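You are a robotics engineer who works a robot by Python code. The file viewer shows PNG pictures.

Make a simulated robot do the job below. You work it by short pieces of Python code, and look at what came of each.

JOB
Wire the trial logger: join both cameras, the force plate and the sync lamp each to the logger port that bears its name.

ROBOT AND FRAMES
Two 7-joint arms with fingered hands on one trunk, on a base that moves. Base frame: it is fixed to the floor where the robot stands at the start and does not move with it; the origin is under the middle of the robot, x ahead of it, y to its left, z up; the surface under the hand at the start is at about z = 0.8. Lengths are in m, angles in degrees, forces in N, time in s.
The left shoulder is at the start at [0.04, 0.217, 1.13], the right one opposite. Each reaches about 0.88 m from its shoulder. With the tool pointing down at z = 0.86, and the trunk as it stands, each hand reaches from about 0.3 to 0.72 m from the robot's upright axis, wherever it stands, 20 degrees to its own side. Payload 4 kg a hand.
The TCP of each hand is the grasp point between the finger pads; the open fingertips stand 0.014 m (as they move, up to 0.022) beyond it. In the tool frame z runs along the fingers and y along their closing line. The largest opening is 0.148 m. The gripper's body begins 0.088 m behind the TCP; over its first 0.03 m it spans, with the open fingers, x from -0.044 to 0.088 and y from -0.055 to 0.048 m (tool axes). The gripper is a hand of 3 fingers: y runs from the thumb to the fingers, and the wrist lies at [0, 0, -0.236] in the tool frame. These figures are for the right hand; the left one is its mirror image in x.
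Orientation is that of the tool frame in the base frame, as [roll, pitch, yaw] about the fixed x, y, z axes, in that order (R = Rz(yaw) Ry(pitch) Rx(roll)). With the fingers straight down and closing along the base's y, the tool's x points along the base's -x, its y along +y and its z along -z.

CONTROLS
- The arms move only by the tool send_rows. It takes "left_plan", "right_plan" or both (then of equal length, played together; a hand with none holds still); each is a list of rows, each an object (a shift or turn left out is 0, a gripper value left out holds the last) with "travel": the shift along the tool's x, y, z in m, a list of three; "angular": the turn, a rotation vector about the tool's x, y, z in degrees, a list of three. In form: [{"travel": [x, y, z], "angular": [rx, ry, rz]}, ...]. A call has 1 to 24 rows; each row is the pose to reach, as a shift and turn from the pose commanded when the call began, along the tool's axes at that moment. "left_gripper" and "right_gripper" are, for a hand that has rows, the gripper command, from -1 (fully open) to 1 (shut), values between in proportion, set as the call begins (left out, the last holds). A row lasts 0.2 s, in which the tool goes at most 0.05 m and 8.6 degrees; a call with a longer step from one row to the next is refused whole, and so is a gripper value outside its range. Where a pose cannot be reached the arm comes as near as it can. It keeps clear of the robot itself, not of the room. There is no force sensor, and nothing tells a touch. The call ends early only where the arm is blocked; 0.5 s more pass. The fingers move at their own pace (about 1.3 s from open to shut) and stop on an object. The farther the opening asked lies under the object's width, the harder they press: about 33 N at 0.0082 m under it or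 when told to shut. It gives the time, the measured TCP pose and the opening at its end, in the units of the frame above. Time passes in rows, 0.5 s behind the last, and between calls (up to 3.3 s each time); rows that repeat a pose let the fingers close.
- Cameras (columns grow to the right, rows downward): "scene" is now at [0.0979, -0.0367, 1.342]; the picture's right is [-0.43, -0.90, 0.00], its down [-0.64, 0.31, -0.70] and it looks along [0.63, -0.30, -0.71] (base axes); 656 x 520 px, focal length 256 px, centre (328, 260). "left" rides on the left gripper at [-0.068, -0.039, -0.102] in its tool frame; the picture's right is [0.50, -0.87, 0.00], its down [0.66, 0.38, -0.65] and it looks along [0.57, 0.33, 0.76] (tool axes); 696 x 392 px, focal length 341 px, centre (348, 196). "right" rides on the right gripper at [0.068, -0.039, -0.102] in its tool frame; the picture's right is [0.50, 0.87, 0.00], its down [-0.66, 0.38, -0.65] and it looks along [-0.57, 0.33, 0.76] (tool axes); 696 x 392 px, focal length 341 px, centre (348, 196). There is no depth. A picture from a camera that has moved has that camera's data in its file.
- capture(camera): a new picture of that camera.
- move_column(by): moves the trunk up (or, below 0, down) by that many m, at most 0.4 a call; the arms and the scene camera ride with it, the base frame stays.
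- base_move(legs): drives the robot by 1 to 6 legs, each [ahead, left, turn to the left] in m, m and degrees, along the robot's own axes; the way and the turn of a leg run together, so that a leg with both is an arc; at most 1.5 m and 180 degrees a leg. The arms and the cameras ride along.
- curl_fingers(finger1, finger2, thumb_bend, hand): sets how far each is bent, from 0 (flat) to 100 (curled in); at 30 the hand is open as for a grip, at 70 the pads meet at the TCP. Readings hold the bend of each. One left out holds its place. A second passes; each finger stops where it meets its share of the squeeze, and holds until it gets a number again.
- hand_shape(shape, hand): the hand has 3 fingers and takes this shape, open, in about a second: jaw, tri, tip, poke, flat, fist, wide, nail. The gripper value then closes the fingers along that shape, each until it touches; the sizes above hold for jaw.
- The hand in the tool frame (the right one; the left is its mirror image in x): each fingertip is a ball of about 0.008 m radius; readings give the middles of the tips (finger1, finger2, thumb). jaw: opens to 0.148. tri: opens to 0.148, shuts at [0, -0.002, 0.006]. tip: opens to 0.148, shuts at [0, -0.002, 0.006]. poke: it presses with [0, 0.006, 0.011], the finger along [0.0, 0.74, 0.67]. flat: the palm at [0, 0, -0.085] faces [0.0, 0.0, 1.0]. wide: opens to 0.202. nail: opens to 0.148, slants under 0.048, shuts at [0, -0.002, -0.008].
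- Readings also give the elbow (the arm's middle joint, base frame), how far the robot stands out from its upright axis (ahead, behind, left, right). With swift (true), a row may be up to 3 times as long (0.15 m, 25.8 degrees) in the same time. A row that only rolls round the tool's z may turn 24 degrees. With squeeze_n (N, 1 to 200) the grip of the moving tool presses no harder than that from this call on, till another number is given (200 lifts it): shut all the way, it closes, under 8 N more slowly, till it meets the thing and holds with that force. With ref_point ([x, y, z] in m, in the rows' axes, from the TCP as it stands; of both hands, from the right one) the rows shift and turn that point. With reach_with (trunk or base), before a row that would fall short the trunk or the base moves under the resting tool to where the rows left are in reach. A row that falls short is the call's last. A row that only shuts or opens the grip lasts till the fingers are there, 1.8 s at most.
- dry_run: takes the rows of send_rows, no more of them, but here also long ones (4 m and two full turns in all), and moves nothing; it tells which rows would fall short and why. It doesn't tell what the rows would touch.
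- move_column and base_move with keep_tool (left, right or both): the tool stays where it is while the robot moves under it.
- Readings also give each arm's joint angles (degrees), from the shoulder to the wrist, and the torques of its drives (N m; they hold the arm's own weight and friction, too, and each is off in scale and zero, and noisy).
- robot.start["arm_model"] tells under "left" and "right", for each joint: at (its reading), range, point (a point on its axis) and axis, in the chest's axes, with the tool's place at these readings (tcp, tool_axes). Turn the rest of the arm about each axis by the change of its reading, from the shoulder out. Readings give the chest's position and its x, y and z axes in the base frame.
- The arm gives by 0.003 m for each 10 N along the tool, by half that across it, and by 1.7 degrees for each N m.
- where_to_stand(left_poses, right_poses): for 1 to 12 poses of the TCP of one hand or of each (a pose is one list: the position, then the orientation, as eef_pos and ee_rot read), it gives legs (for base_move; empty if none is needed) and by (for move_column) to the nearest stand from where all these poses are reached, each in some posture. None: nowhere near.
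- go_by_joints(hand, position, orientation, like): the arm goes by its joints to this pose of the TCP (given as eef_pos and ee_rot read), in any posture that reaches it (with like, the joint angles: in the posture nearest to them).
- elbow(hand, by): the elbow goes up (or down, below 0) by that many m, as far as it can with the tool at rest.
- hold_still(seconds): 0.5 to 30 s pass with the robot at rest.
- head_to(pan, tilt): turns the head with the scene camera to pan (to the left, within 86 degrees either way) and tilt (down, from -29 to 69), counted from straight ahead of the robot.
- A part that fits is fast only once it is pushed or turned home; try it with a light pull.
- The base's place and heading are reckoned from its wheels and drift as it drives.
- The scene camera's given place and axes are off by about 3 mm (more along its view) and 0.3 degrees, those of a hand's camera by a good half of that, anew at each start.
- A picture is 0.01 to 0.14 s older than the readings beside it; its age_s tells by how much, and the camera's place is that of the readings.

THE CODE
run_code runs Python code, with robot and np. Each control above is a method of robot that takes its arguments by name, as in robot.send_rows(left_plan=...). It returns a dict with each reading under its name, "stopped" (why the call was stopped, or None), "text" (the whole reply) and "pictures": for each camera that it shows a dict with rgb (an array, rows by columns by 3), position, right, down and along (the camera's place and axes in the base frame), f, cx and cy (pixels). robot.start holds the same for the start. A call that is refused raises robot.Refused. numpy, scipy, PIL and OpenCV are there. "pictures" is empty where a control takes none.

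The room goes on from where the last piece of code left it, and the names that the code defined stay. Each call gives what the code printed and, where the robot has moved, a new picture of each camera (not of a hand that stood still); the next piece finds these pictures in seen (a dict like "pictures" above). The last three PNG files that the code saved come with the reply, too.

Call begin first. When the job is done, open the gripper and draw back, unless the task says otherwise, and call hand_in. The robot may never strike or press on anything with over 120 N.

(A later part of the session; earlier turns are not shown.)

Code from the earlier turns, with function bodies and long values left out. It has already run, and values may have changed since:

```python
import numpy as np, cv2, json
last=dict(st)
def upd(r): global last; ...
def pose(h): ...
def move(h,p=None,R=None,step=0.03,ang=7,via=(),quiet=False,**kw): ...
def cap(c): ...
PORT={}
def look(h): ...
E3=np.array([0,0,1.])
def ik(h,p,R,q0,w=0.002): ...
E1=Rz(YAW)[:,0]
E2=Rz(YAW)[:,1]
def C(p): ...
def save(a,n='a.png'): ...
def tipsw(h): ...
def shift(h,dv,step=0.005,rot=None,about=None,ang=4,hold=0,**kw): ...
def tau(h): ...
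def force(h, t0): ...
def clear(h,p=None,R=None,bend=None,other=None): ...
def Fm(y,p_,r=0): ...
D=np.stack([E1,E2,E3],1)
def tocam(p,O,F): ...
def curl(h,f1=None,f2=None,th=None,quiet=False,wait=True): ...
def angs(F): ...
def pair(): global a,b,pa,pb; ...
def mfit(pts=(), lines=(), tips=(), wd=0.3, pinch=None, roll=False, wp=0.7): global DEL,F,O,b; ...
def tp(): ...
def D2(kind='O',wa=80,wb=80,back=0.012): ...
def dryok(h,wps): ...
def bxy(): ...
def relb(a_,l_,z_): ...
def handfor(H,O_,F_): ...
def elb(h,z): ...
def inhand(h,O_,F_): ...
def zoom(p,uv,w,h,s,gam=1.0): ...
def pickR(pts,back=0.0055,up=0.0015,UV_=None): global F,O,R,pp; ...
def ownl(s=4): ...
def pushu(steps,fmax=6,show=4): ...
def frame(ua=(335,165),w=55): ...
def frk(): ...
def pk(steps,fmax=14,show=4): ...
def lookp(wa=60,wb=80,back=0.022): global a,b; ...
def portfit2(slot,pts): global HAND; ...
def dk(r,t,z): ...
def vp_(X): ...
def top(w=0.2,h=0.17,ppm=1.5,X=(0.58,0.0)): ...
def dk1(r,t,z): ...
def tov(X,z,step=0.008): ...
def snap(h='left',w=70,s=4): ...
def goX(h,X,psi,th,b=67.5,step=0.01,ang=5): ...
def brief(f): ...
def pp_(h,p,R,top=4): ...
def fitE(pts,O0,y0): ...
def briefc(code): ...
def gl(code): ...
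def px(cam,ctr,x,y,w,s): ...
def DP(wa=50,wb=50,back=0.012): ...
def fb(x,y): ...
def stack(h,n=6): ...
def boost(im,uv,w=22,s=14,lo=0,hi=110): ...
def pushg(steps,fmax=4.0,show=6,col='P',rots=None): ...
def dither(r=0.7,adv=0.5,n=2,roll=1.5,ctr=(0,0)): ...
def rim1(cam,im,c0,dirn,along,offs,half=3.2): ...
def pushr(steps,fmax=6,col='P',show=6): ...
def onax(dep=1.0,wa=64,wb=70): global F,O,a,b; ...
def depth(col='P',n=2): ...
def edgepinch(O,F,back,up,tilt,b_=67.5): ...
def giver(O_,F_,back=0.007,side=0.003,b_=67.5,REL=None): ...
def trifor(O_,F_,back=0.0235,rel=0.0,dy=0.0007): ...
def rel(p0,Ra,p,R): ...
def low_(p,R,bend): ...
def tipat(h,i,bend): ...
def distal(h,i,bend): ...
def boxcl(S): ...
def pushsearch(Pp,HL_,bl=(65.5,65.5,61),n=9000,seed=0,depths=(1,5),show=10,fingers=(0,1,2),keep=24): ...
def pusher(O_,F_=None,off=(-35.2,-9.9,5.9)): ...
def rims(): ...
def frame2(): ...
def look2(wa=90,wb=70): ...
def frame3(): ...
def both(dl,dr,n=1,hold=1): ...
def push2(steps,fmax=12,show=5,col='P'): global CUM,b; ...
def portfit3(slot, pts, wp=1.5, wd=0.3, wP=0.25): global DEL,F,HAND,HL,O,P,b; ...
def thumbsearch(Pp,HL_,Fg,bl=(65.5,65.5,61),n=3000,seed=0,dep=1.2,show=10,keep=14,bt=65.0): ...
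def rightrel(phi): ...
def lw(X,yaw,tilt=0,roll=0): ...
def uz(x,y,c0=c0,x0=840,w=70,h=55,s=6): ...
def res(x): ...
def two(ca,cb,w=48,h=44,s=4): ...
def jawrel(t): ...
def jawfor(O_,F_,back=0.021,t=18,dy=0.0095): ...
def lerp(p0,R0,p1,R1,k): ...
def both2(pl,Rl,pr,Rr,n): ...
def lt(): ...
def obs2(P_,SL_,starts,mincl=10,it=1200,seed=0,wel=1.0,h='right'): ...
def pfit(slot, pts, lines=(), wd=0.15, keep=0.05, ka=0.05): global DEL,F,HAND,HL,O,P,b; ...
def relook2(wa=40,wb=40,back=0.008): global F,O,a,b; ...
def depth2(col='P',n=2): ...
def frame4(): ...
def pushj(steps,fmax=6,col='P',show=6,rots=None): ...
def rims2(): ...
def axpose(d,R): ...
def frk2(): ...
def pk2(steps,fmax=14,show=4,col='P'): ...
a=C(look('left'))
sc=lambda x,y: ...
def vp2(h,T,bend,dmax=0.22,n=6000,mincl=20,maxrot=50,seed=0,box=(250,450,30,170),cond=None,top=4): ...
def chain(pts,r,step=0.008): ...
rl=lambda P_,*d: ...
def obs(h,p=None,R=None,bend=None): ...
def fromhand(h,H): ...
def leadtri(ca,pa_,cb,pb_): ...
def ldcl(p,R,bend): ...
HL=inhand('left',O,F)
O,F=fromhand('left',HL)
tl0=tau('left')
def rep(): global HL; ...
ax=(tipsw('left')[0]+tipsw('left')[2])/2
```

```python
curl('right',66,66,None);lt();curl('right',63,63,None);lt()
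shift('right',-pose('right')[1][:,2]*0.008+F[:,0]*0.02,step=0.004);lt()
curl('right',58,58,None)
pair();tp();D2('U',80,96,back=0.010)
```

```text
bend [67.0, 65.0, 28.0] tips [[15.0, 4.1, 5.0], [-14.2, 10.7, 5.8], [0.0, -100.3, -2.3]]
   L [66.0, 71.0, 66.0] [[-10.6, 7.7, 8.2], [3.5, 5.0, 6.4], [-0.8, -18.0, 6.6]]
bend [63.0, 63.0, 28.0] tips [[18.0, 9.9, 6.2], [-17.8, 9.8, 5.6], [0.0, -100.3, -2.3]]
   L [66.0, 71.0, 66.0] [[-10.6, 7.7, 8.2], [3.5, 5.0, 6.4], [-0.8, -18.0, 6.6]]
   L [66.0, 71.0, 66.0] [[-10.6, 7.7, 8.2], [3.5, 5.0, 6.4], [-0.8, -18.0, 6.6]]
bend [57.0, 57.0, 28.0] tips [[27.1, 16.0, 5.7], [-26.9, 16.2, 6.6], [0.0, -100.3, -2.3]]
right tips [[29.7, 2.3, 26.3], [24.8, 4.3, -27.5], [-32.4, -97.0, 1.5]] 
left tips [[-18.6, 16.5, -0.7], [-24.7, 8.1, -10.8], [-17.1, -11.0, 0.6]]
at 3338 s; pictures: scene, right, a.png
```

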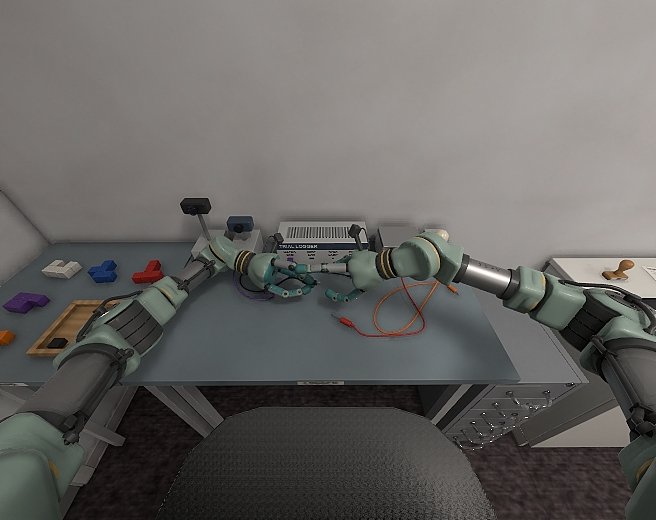

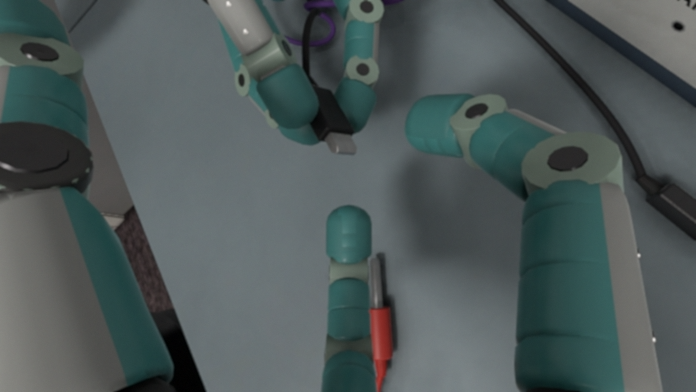

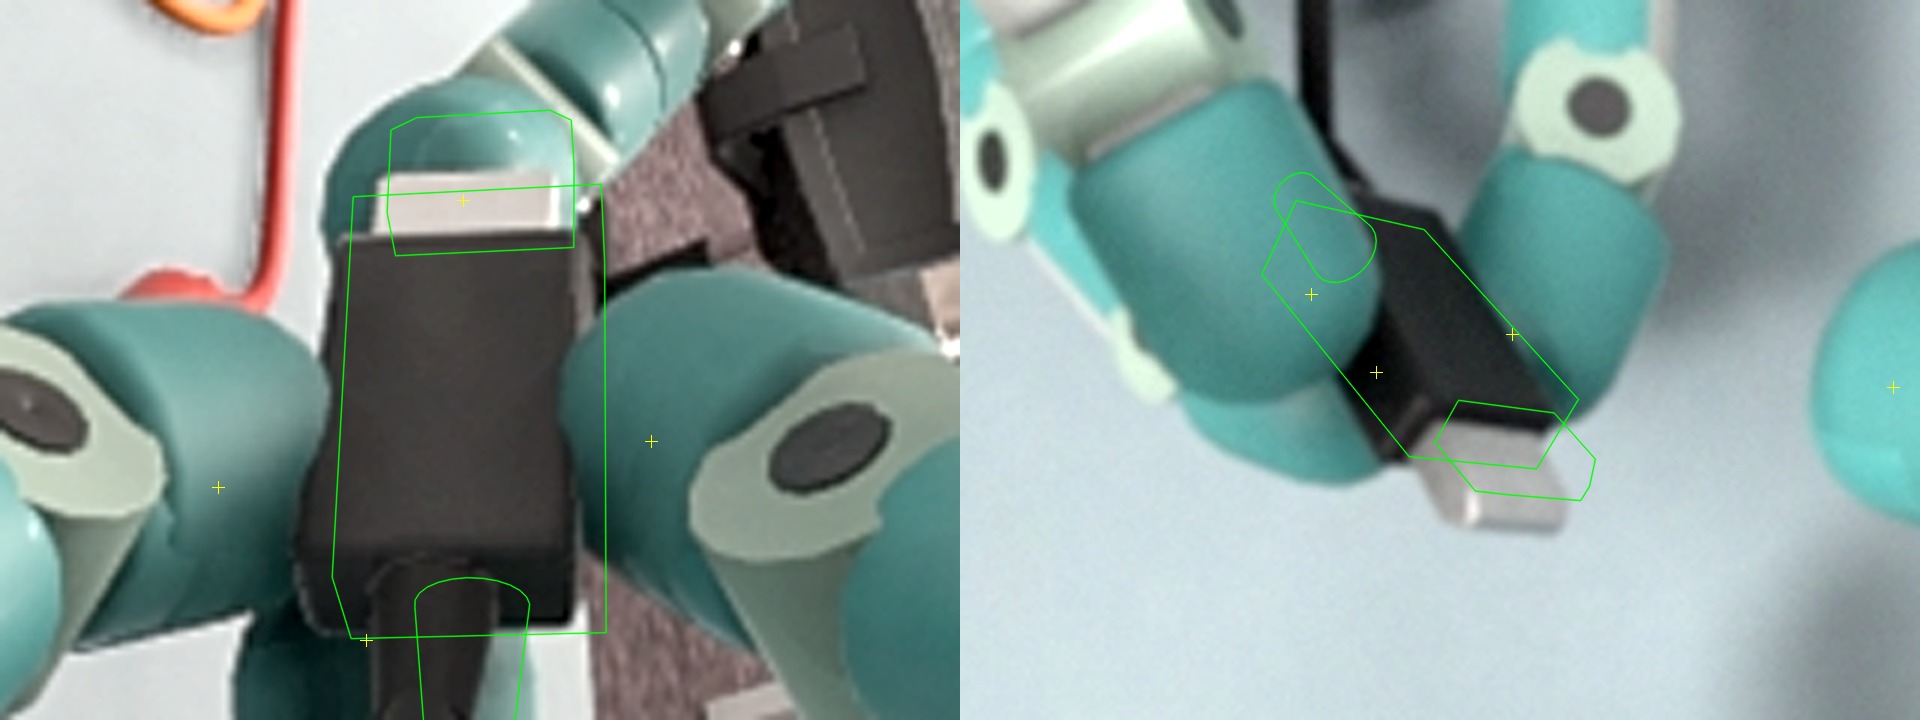

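```python
mfit([(338,238,(0,7.7,3.7)),(578,228,(0,-7.7,3.7)),(298,545,(-28,7.7,3.7)),(572,545,(-28,-7.7,3.7)),(310,632,(-28,7.7,-3.7)),(572,622,(-28,-7.7,-3.7)),(380,178,(9.5,5.5,2.0),0.7),(552,172,(9.5,-5.5,2.0),0.7),
      (1383,462,(0,-7.7,-3.7)),(1423,398,(0,-7.7,3.7)),(1558,412,(0,7.7,3.7)),(1437,212,(-28,7.7,3.7)),(1460,522,(9.5,-5.5,0),0.7),(1563,520,(9.5,5.5,0),0.7)],roll=True)
rep();D2('U',80,96,back=0.010)
```

```text
d [ 0.5 -2.2  1. ] dO [-2.1  1.3 -2.9] ypr [-99.1   0.1 -62.9] res [ 0.6 -0.3 -0.5  0.4  0.5  0.4 -1.   0.   0.9 -0.3 -0.6  1.3  0.8 -1.3 -0.7 -1.1  0.4 -0.6  1.1  1.5 -1.2  1.4  0.1 -2.3  0.9 -0.5 -1.3  0.4]
right tips [[25.5, 1.3, 37.1], [33.2, 2.1, -16.3], [-28.6, -99.2, 1.1]] 
left tips [[-17.3, 14.8, -2.0], [-20.8, 6.0, -13.0], [-16.0, -12.6, 0.2]]
z in D [ 0.97  0.09 -0.22] y [-0.17  0.89 -0.41] {'desk': -10, 'WC': 12, 'other': 241}
at 3338 s; pictures: a.png
```

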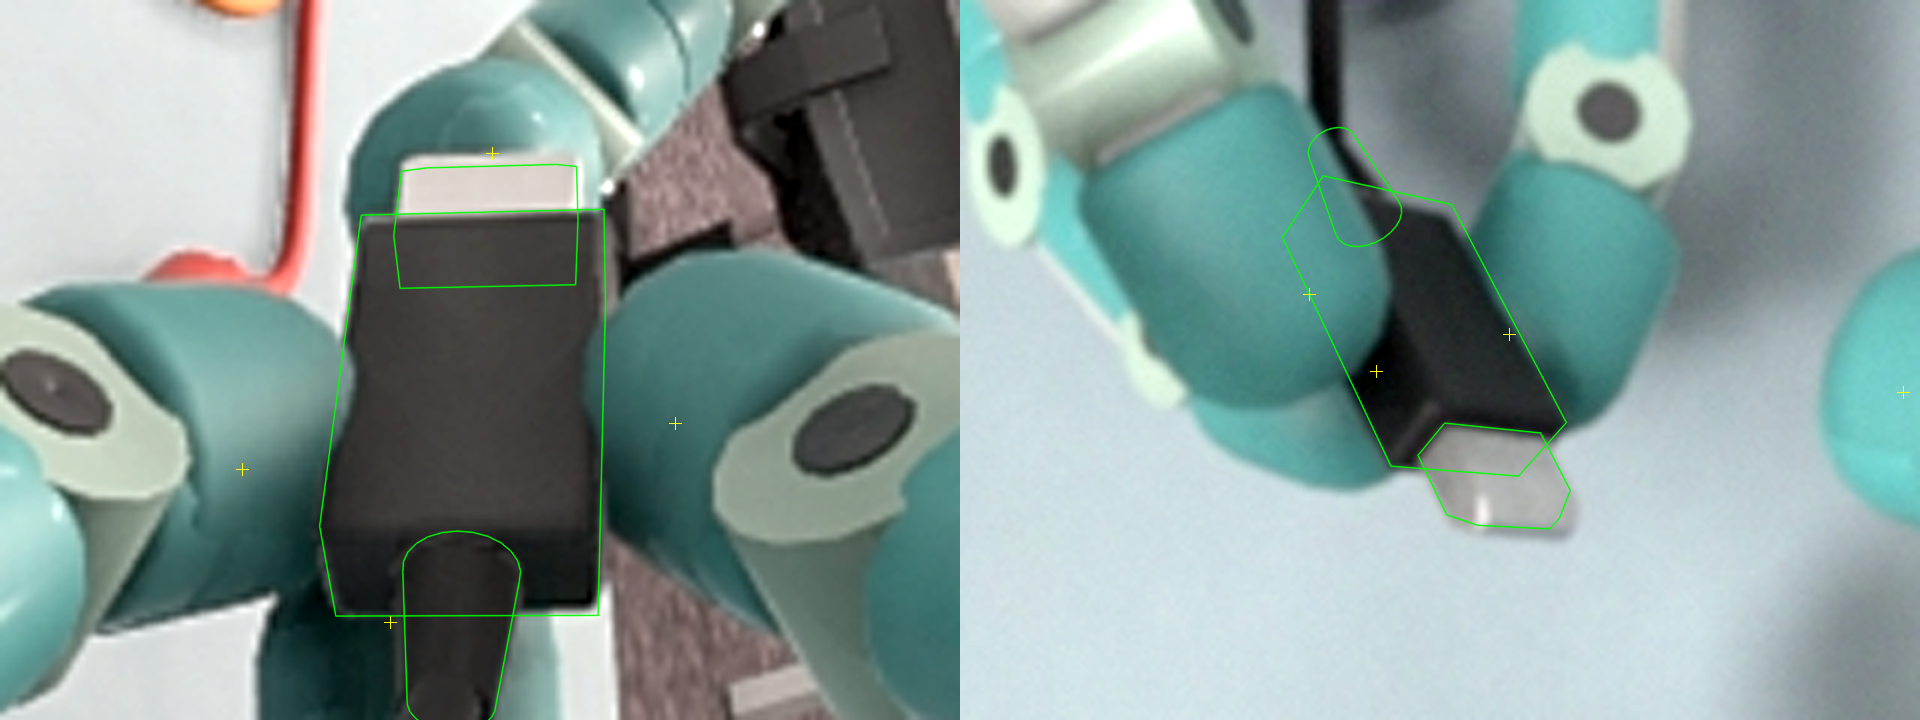

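```python
HAND=tocam(a,O,F)
shift('right',-E2*0.07+E3*0.05-E1*0.01,step=0.015)
print(clear('right'),angs(F),O)
O0_=O.copy();Xe=relb(0.605,0.09,0.915)
seq=[(-88,-1,-62),(-72,-2,-58),(-55,-3,-48),(-38,-3,-35),(-20,-2,-18),(0,0,0)]
WP=[];q_=np.array(last['left_joint angles'])
for i_,y_ in enumerate(seq):
    X_=O0_+(Xe-O0_)*((i_+1)/6)**1.5;X_[2]=O0_[2]+(Xe[2]-O0_[2])*min(1,(i_+1)/3)
    p_,R_=handfor(HL,X_,Fm(*y_));WP.append((p_,R_));q_,e_,m_=ik('left',p_,R_,q_)
    print(y_,np.round(X_,3),clear('left',p_,R_),obs('left',p_,R_),np.round(q_),round(e_,3))
print(dryok('left',WP),last['left_joint angles'],last['left_elbow'])
```

```text
{'desk': 111, 'L1': 120, 'other': 104} [-99.0722   0.0714 -62.872 ] [ 0.5479 -0.1889  0.888 ]
(-88, -1, -62) [ 0.552 -0.185  0.897] {'desk': 66, 'L1': 60, 'other': 106} 47 [  53.   32.  -55.   68.  -69.   83. -112.] 0.0
(-72, -2, -58) [ 0.561 -0.177  0.906] {'desk': 74, 'MChead': 92, 'other': 106} 62 [ 45.  40. -52.  90. -70.  54. -90.] 0.0
(-55, -3, -48) [ 0.571 -0.168  0.915] {'desk': 79, 'L1': 109, 'other': 99} 79 [ 54.  50. -71. 108. -93.  16. -46.] 0.0
(-38, -3, -35) [ 0.584 -0.157  0.915] {'desk': 73, 'L1': 109, 'other': 94} 82 [  20.   25.  -22.  120. -156.   60.  -48.] 0.0
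(-20, -2, -18) [ 0.598 -0.144  0.915] {'desk': 67, 'L1': 102, 'other': 91} 80 [   6.  -16.   10.  120. -164.   66. -107.] 0.563
(0, 0, 0) [ 0.614 -0.13   0.915] {'desk': 63, 'L1': 92, 'other': 56} 68 [   1.  -23.    7.  113. -164.   32. -117.] 0.957
True [59.1, 24.6, -61.1, 50.1, -73.0, 104.2, -130.3] [0.3788, 0.1421, 0.9776]
at 3341 s; pictures: scene, right
```

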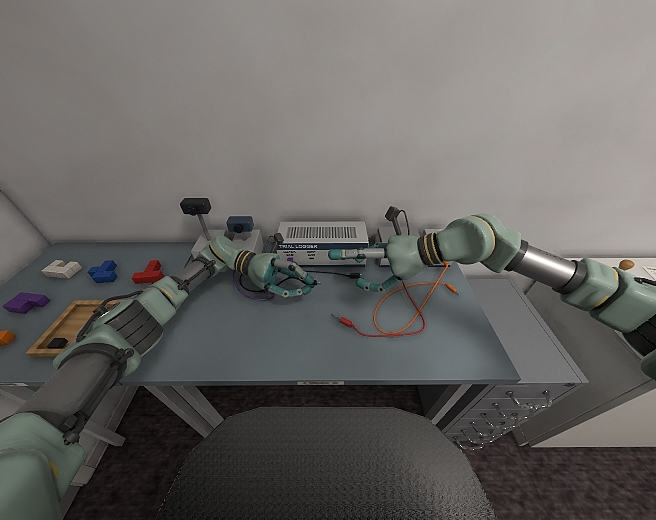

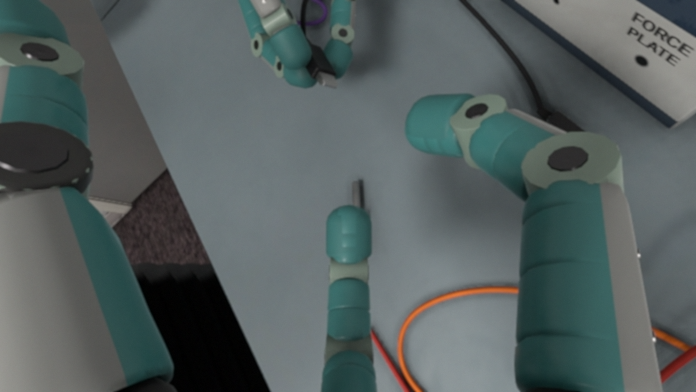

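```python
def lview(w=110,h=90,s_=3):
    global a
    a=C(look('left'));return zoom(a,(352,160),w,h,s_,gam=0.7)
ims=[]
for p_,R_ in WP[:2]:
    move('left',p_,R_,step=0.01,ang=3);ims.append(lview())
elb('left',1.04);lt()
print(dryok('left',WP[2:]))
save(np.hstack(ims),'a.png')
```

```text
left at [ 0.5482 -0.1585  0.8919] err mm [-1.   0.4 -0.3] deg [ 0.  -0.  -0.4] q [51.8, 32.3, -53.6, 69.8, -70.2, 83.4, -111.4]
left at [ 0.5492 -0.1527  0.9004] err mm [-1.6  0.6 -0.9] deg [-0.1  0.1  0.2] q [42.9, 39.7, -47.8, 91.2, -73.5, 55.5, -88.3]
  elbow [0.3374, 0.2669, 1.0401] [67.2, 46.9, -89.1, 91.3, -26.0, 37.2, -113.2]
   L [66.0, 71.0, 66.0] [[-10.6, 7.7, 8.2], [3.5, 5.0, 6.4], [-0.8, -18.0, 6.6]]
True
at 3346 s; pictures: scene, left, a.png
```

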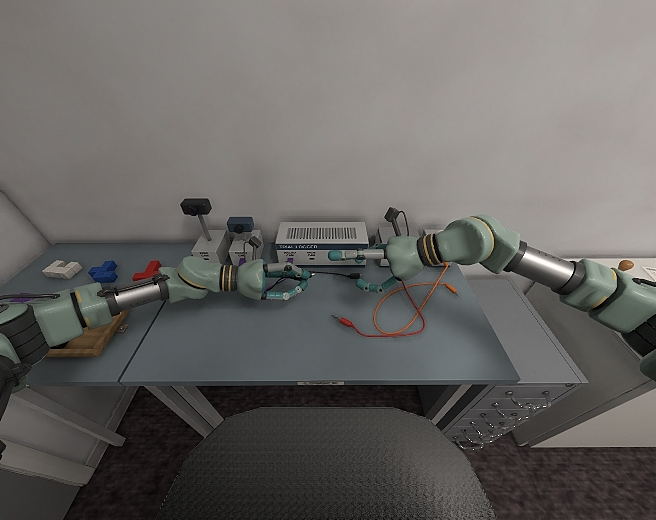

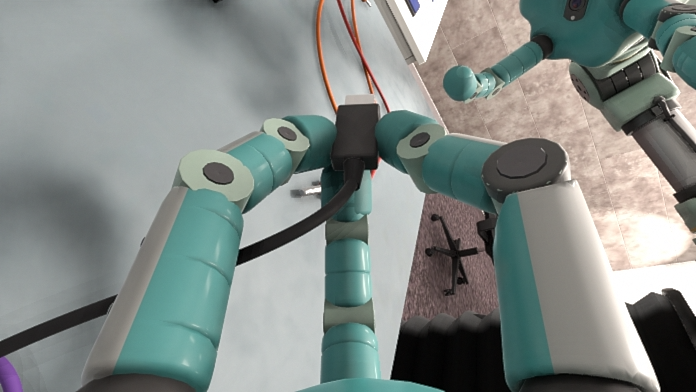

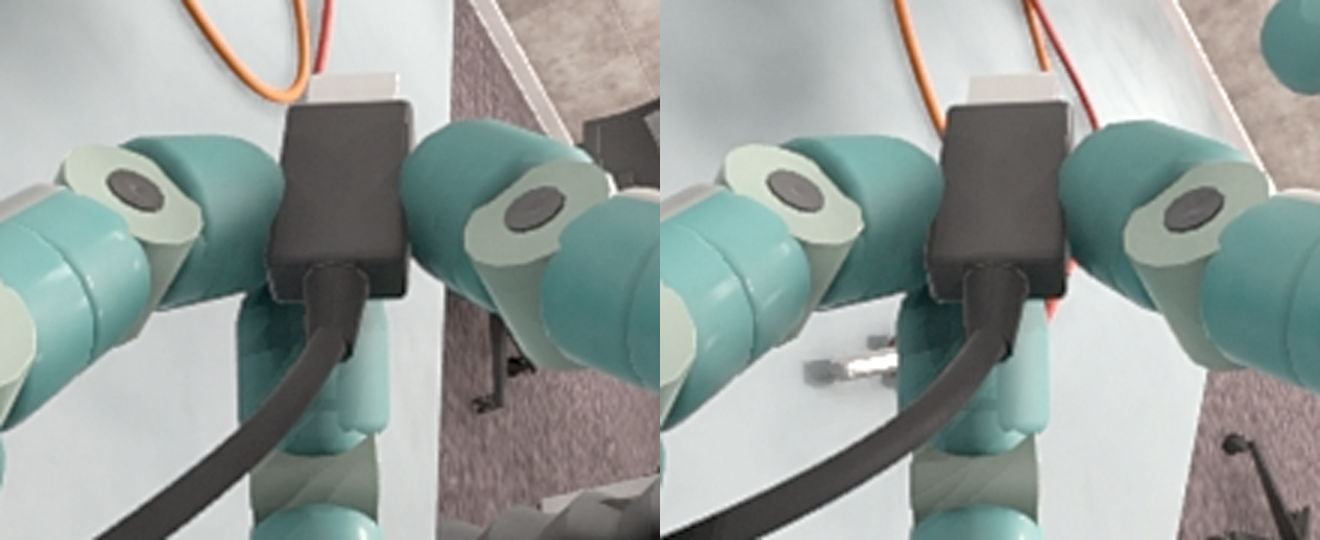

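```python
ims=[]
for p_,R_ in WP[2:]:
    move('left',p_,R_,step=0.01,ang=3);ims.append(lview(75,90,3));print(last['left_elbow'])
    if last.get('stopped'): break
    if last['left_elbow'][2]<1.0: elb('left',1.04)
lt();save(np.hstack(ims),'a.png')
s=cap('scene');save(zoom(s,(300,275),110,60,7,gam=0.7),'s.png')
```

```text
left at [ 0.5575 -0.1473  0.9087] err mm [ 2.  -0.3 -1.4] deg [-0.1  0.  -0.5] q [69.7, 51.6, -94.2, 108.4, -24.1, 1.8, -101.6]
[0.3223, 0.2884, 1.0548]
left at [ 0.5615 -0.1407  0.9121] err mm [-2.1 -0.6  2.5] deg [-0.1 -0.2  0.3] q [76.6, 49.1, -106.7, 121.8, -9.2, -41.0, -100.4]
[0.3411, 0.2804, 1.0728]
left at [ 0.574  -0.1336  0.9089] err mm [-0.7 -1.1 -0.1] deg [ 0.3  0.3 -0.1] q [73.9, 39.7, -106.2, 126.4, 9.7, -83.0, -104.3]
[0.3691, 0.2277, 1.0518]
left at [ 0.5905 -0.126   0.9087] err mm [ 2.1 -1.1  0.2] deg [-0.1  0.1 -0. ] q [64.3, 26.4, -96.0, 119.8, 27.7, -124.2, -106.1]
[0.3802, 0.1533, 0.991]
  elbow [0.4045, 0.1378, 1.044] [75.3, 24.1, -109.6, 119.9, 37.4, -128.6, -90.6]
   L [66.0, 71.0, 66.0] [[-10.6, 7.7, 8.2], [3.5, 5.0, 6.4], [-0.8, -18.0, 6.6]]
at 3358 s; pictures: scene, left, a.png, s.png
```

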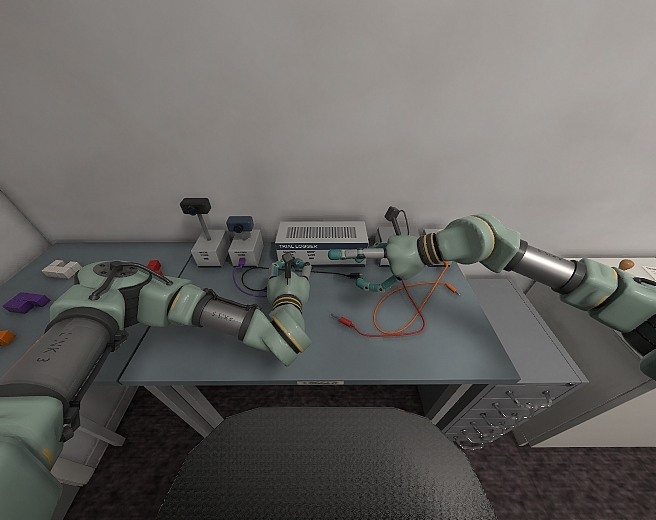

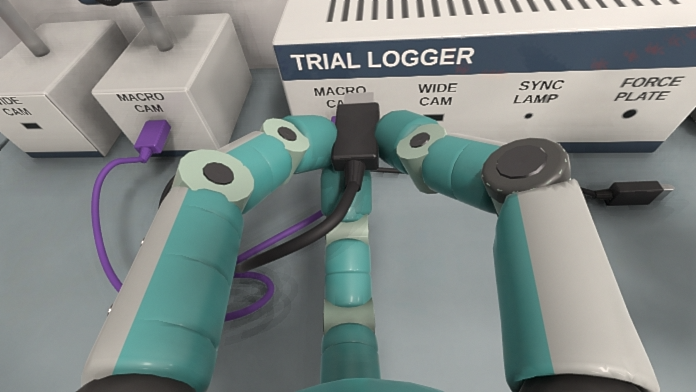

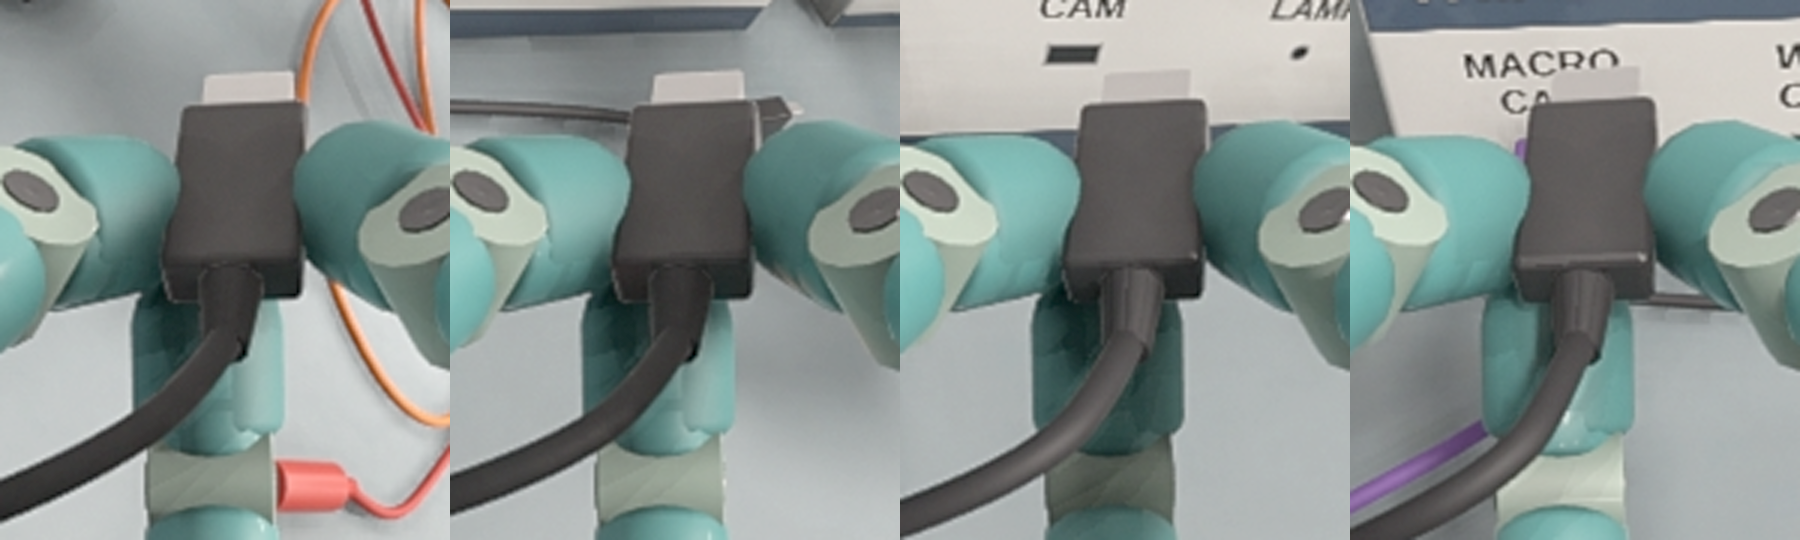

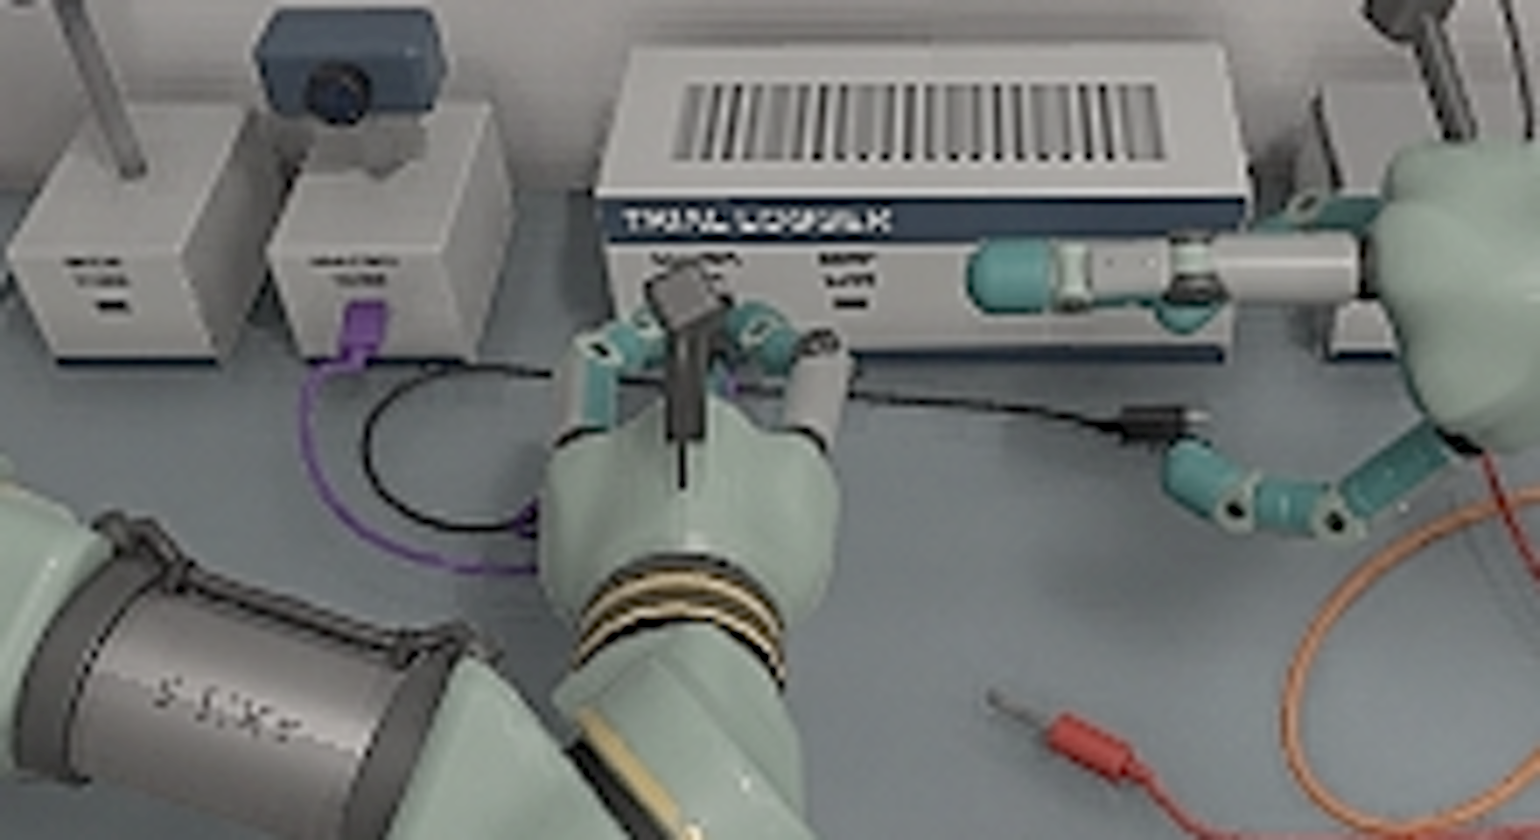

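```python
for dy in (0.08,0.16,0.25):
    print(dy,[clear(h,pose(h)[0]+E2*dy,pose(h)[1],other=np.array([[9,9,9,0.]])) for h in('left','right')],obs('left',pose('left')[0]+E2*dy,pose('left')[1]))
def sview(c=(300,275),w=110,h=60,k=7):
    global s
    s=cap('scene');return zoom(s,c,w,h,k,gam=0.7)
upd(robot.base_move(legs=[[0,0.09,0]]));print(bxy());lt()
save(sview((320,275),120,60,7),'s.png')
```

```text
0.08 [{'desk': 63, 'L1': 91, 'other': 14727}, {'desk': 110, 'L1': 120, 'other': 14803}] 45
0.16 [{'desk': 63, 'MC': 99, 'other': 14675}, {'desk': 110, 'L1': 120, 'other': 14750}] 44
0.25 [{'desk': 63, 'WC': 98, 'other': 14616}, {'desk': 110, 'L1': 121, 'other': 14690}] 91
[ 0.0145 -0.0747  0.    ]
   L [66.0, 71.0, 66.0] [[-10.6, 7.7, 8.2], [3.5, 5.0, 6.4], [-0.8, -18.0, 6.6]]
at 3360 s; pictures: scene, right, left, s.png
```

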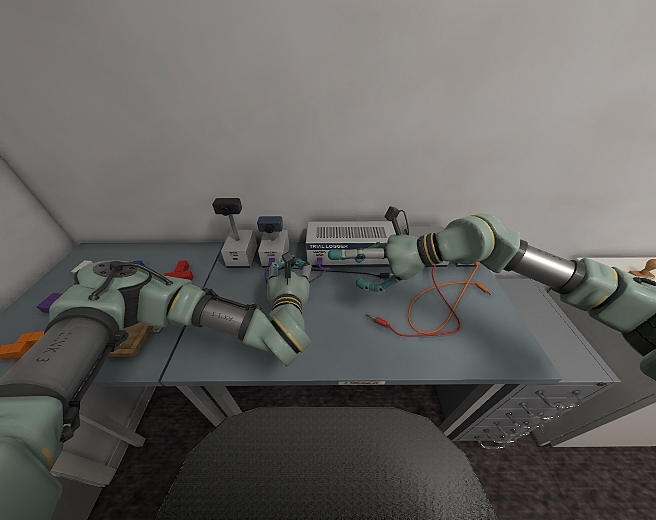

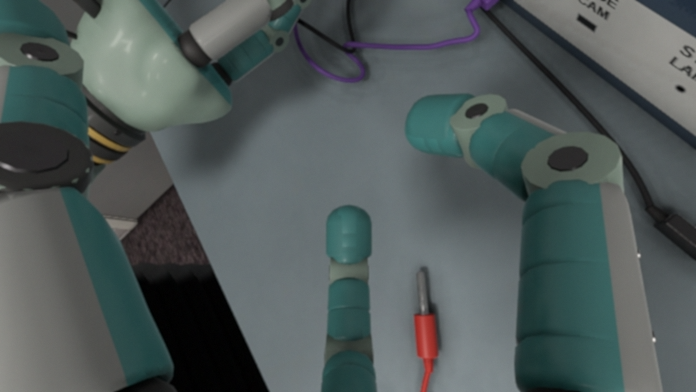

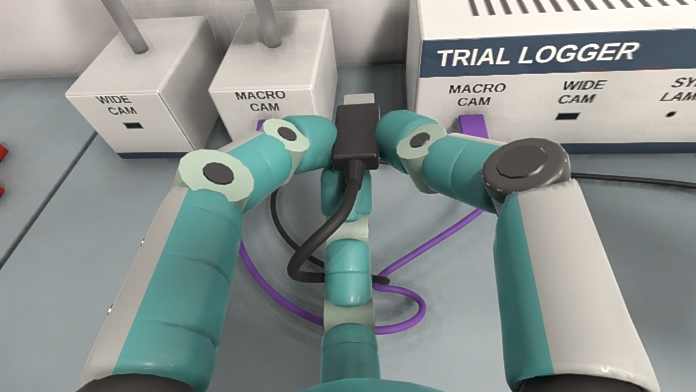

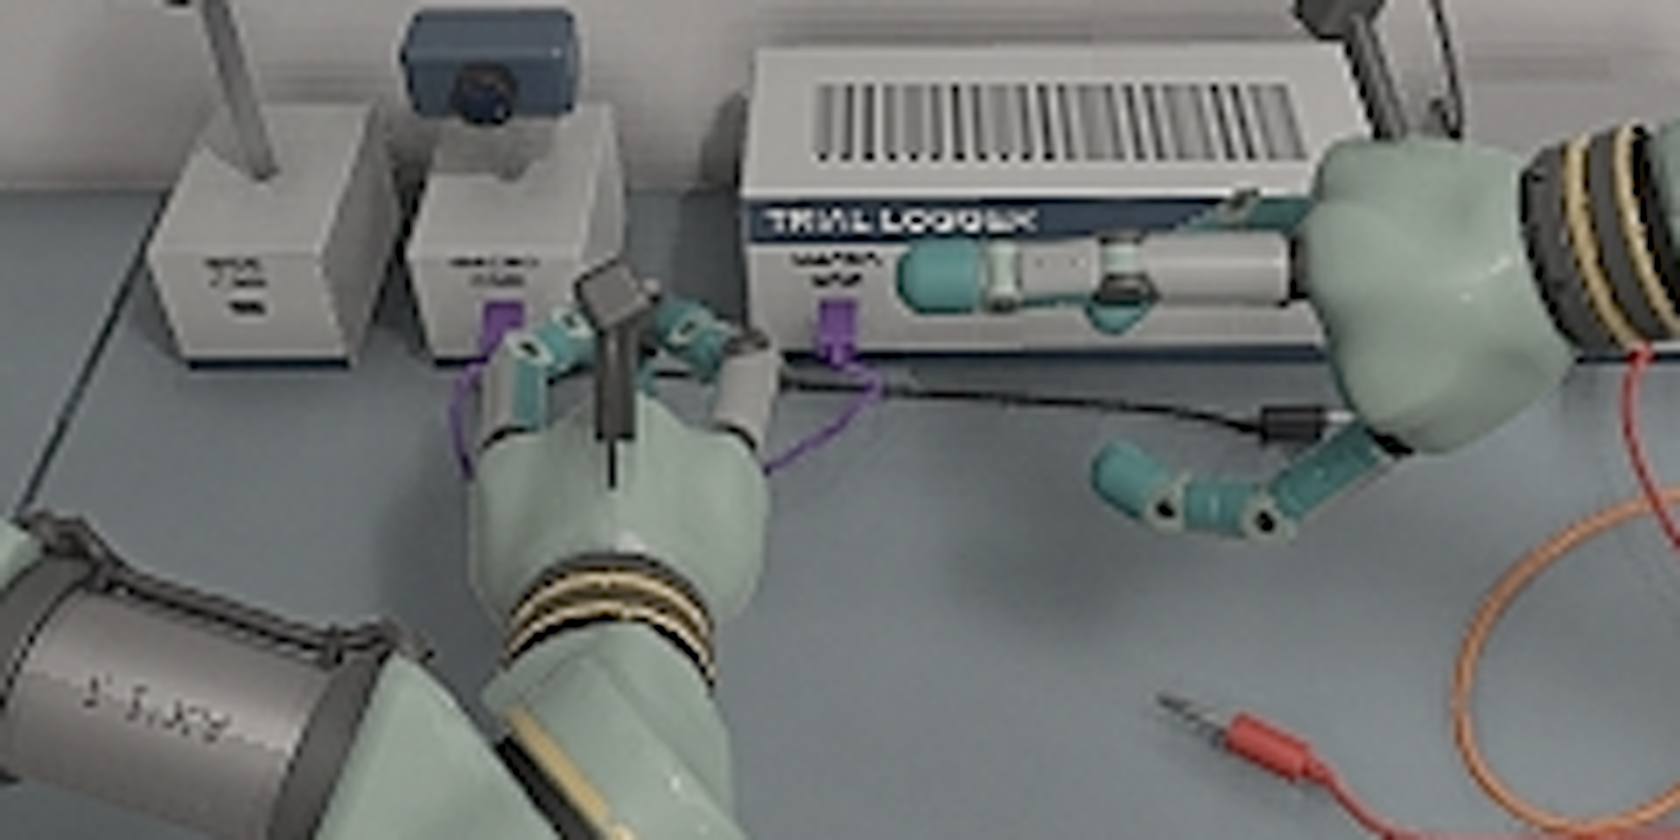

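```python
r_=C(look('right'));l_=C(look('left'))
save(np.hstack([zoom(r_,(370,55),110,60,5,gam=0.6)[:600,:1100],zoom(l_,(350,280),90,75,4,gam=0.6)[:600]]),'a.png')
```

```text
at 3361 s; pictures: scene, a.png
```

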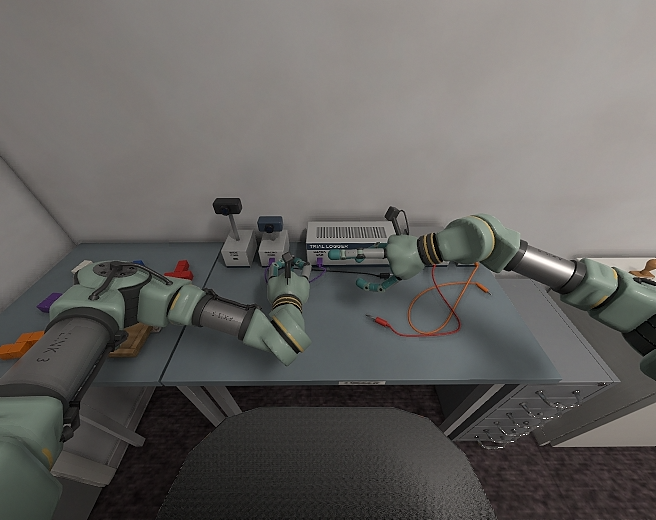

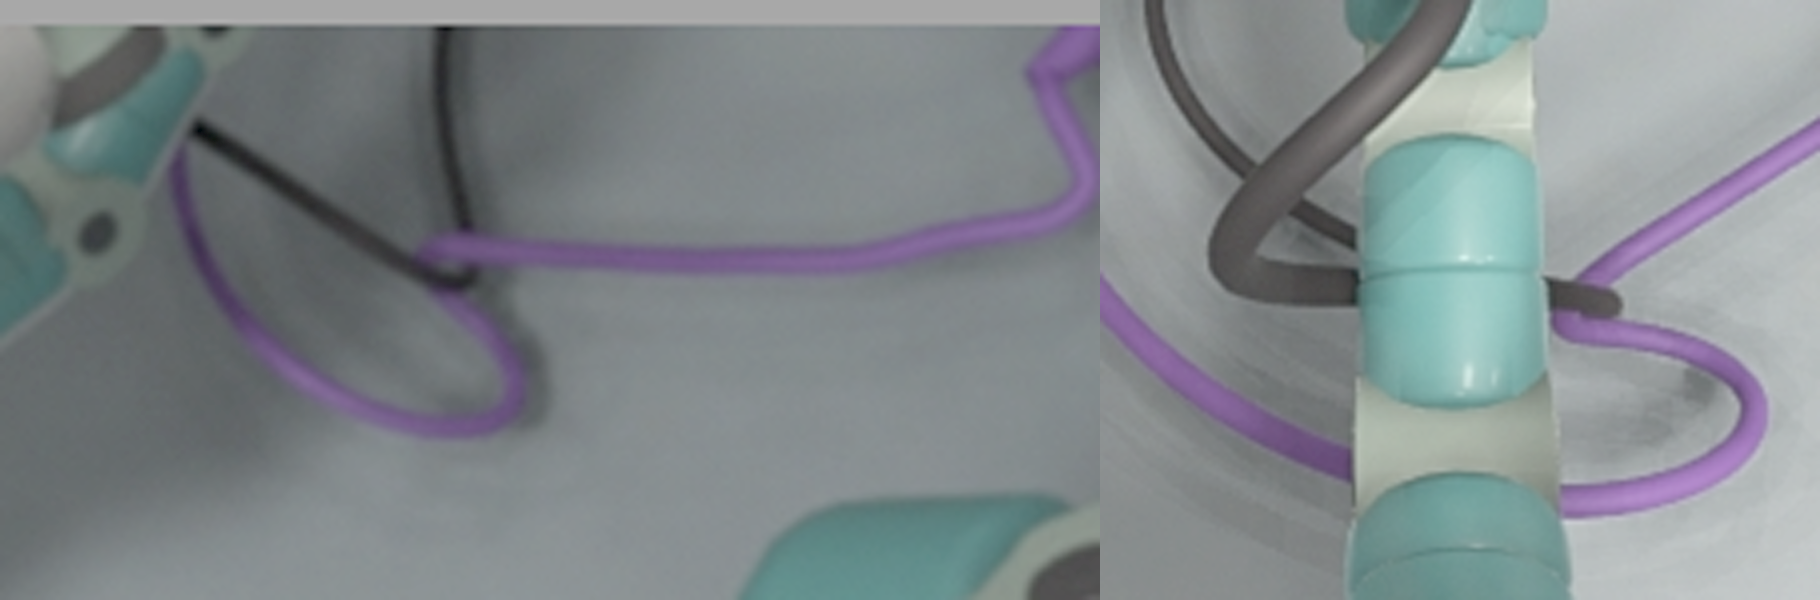

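```python
t0=tau('left');ims=[]
for k in range(4):
    shift('left',E2*0.018,step=0.005);F_=force('left',t0);print(np.round(F_,1),last['left_joint angles'])
    r_=C(look('right'));ims.append(zoom(r_,(380,50),150,50,3,gam=0.6))
    if np.linalg.norm(F_)>4: break
save(np.vstack(ims),'a.png');lt()
```

```text
[-1.1  0.4 -0.1] [76.2, 26.8, -110.8, 121.4, 35.7, -126.6, -91.0]
[-1.7  0.6  0.1] [77.2, 29.5, -112.4, 122.5, 33.7, -124.0, -91.4]
[ 1.8 -0.4 -0.7] [78.2, 32.3, -114.0, 123.7, 31.6, -121.7, -91.8]
[ 0.1 -0.4 -0.1] [79.4, 35.0, -115.7, 124.5, 29.2, -118.8, -92.3]
   L [66.0, 71.0, 66.0] [[-10.6, 7.7, 8.2], [3.5, 5.0, 6.4], [-0.8, -18.0, 6.6]]
at 3368 s; pictures: scene, left, a.png
```

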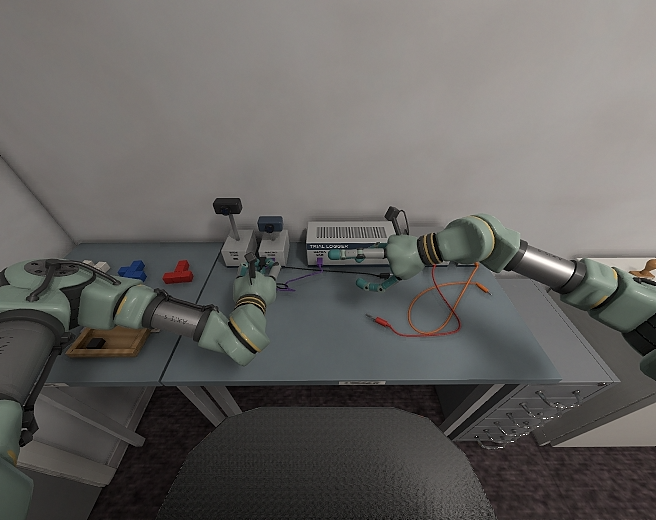

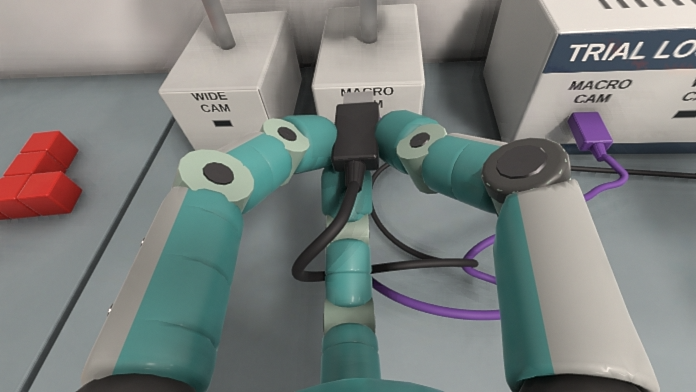

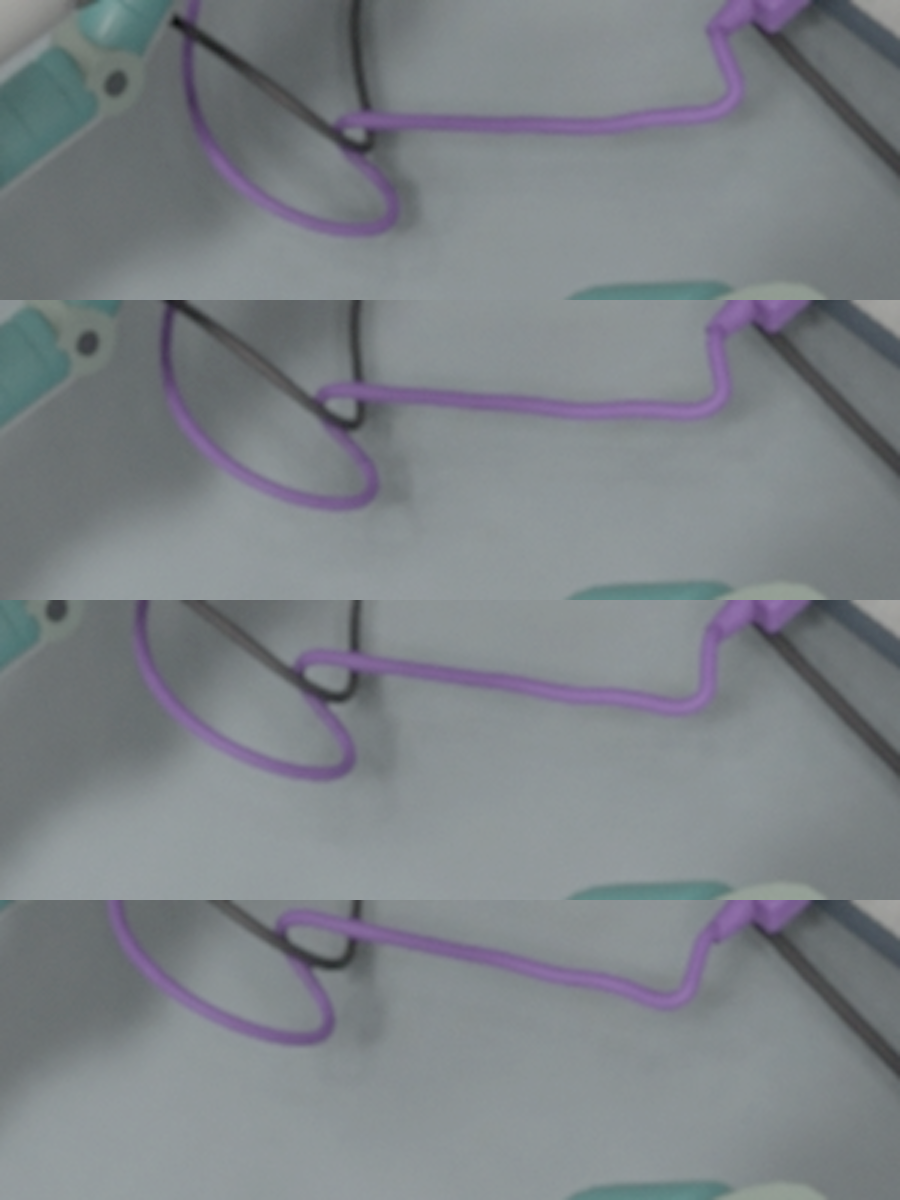

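```python
curl('right',66,66,66)
ims=[]
for k in range(2):
    upd(robot.base_move(legs=[[0,0.045,0]]));print(bxy(),pose('left')[0]);lt()
    r_=C(look('right'));ims.append(r_['rgb'])
save(sview((340,275),120,60,7),'s.png')
```

```text
bend [66.0, 66.0, 66.0] tips [[12.8, 7.1, 5.5], [-13.5, 8.1, 6.5], [0.1, -16.3, 6.6]]
[ 0.0181 -0.0318  0.    ] [0.6106 0.0798 0.9071]
   L [66.0, 71.0, 66.0] [[-10.6, 7.7, 8.2], [3.5, 5.0, 6.4], [-0.8, -18.0, 6.6]]
[0.0199 0.01   0.    ] [0.6146 0.1373 0.9053]
   L [66.0, 71.0, 66.0] [[-10.6, 7.7, 8.2], [3.5, 5.0, 6.4], [-0.8, -18.0, 6.6]]
at 3374 s; pictures: scene, right, left, s.png
```

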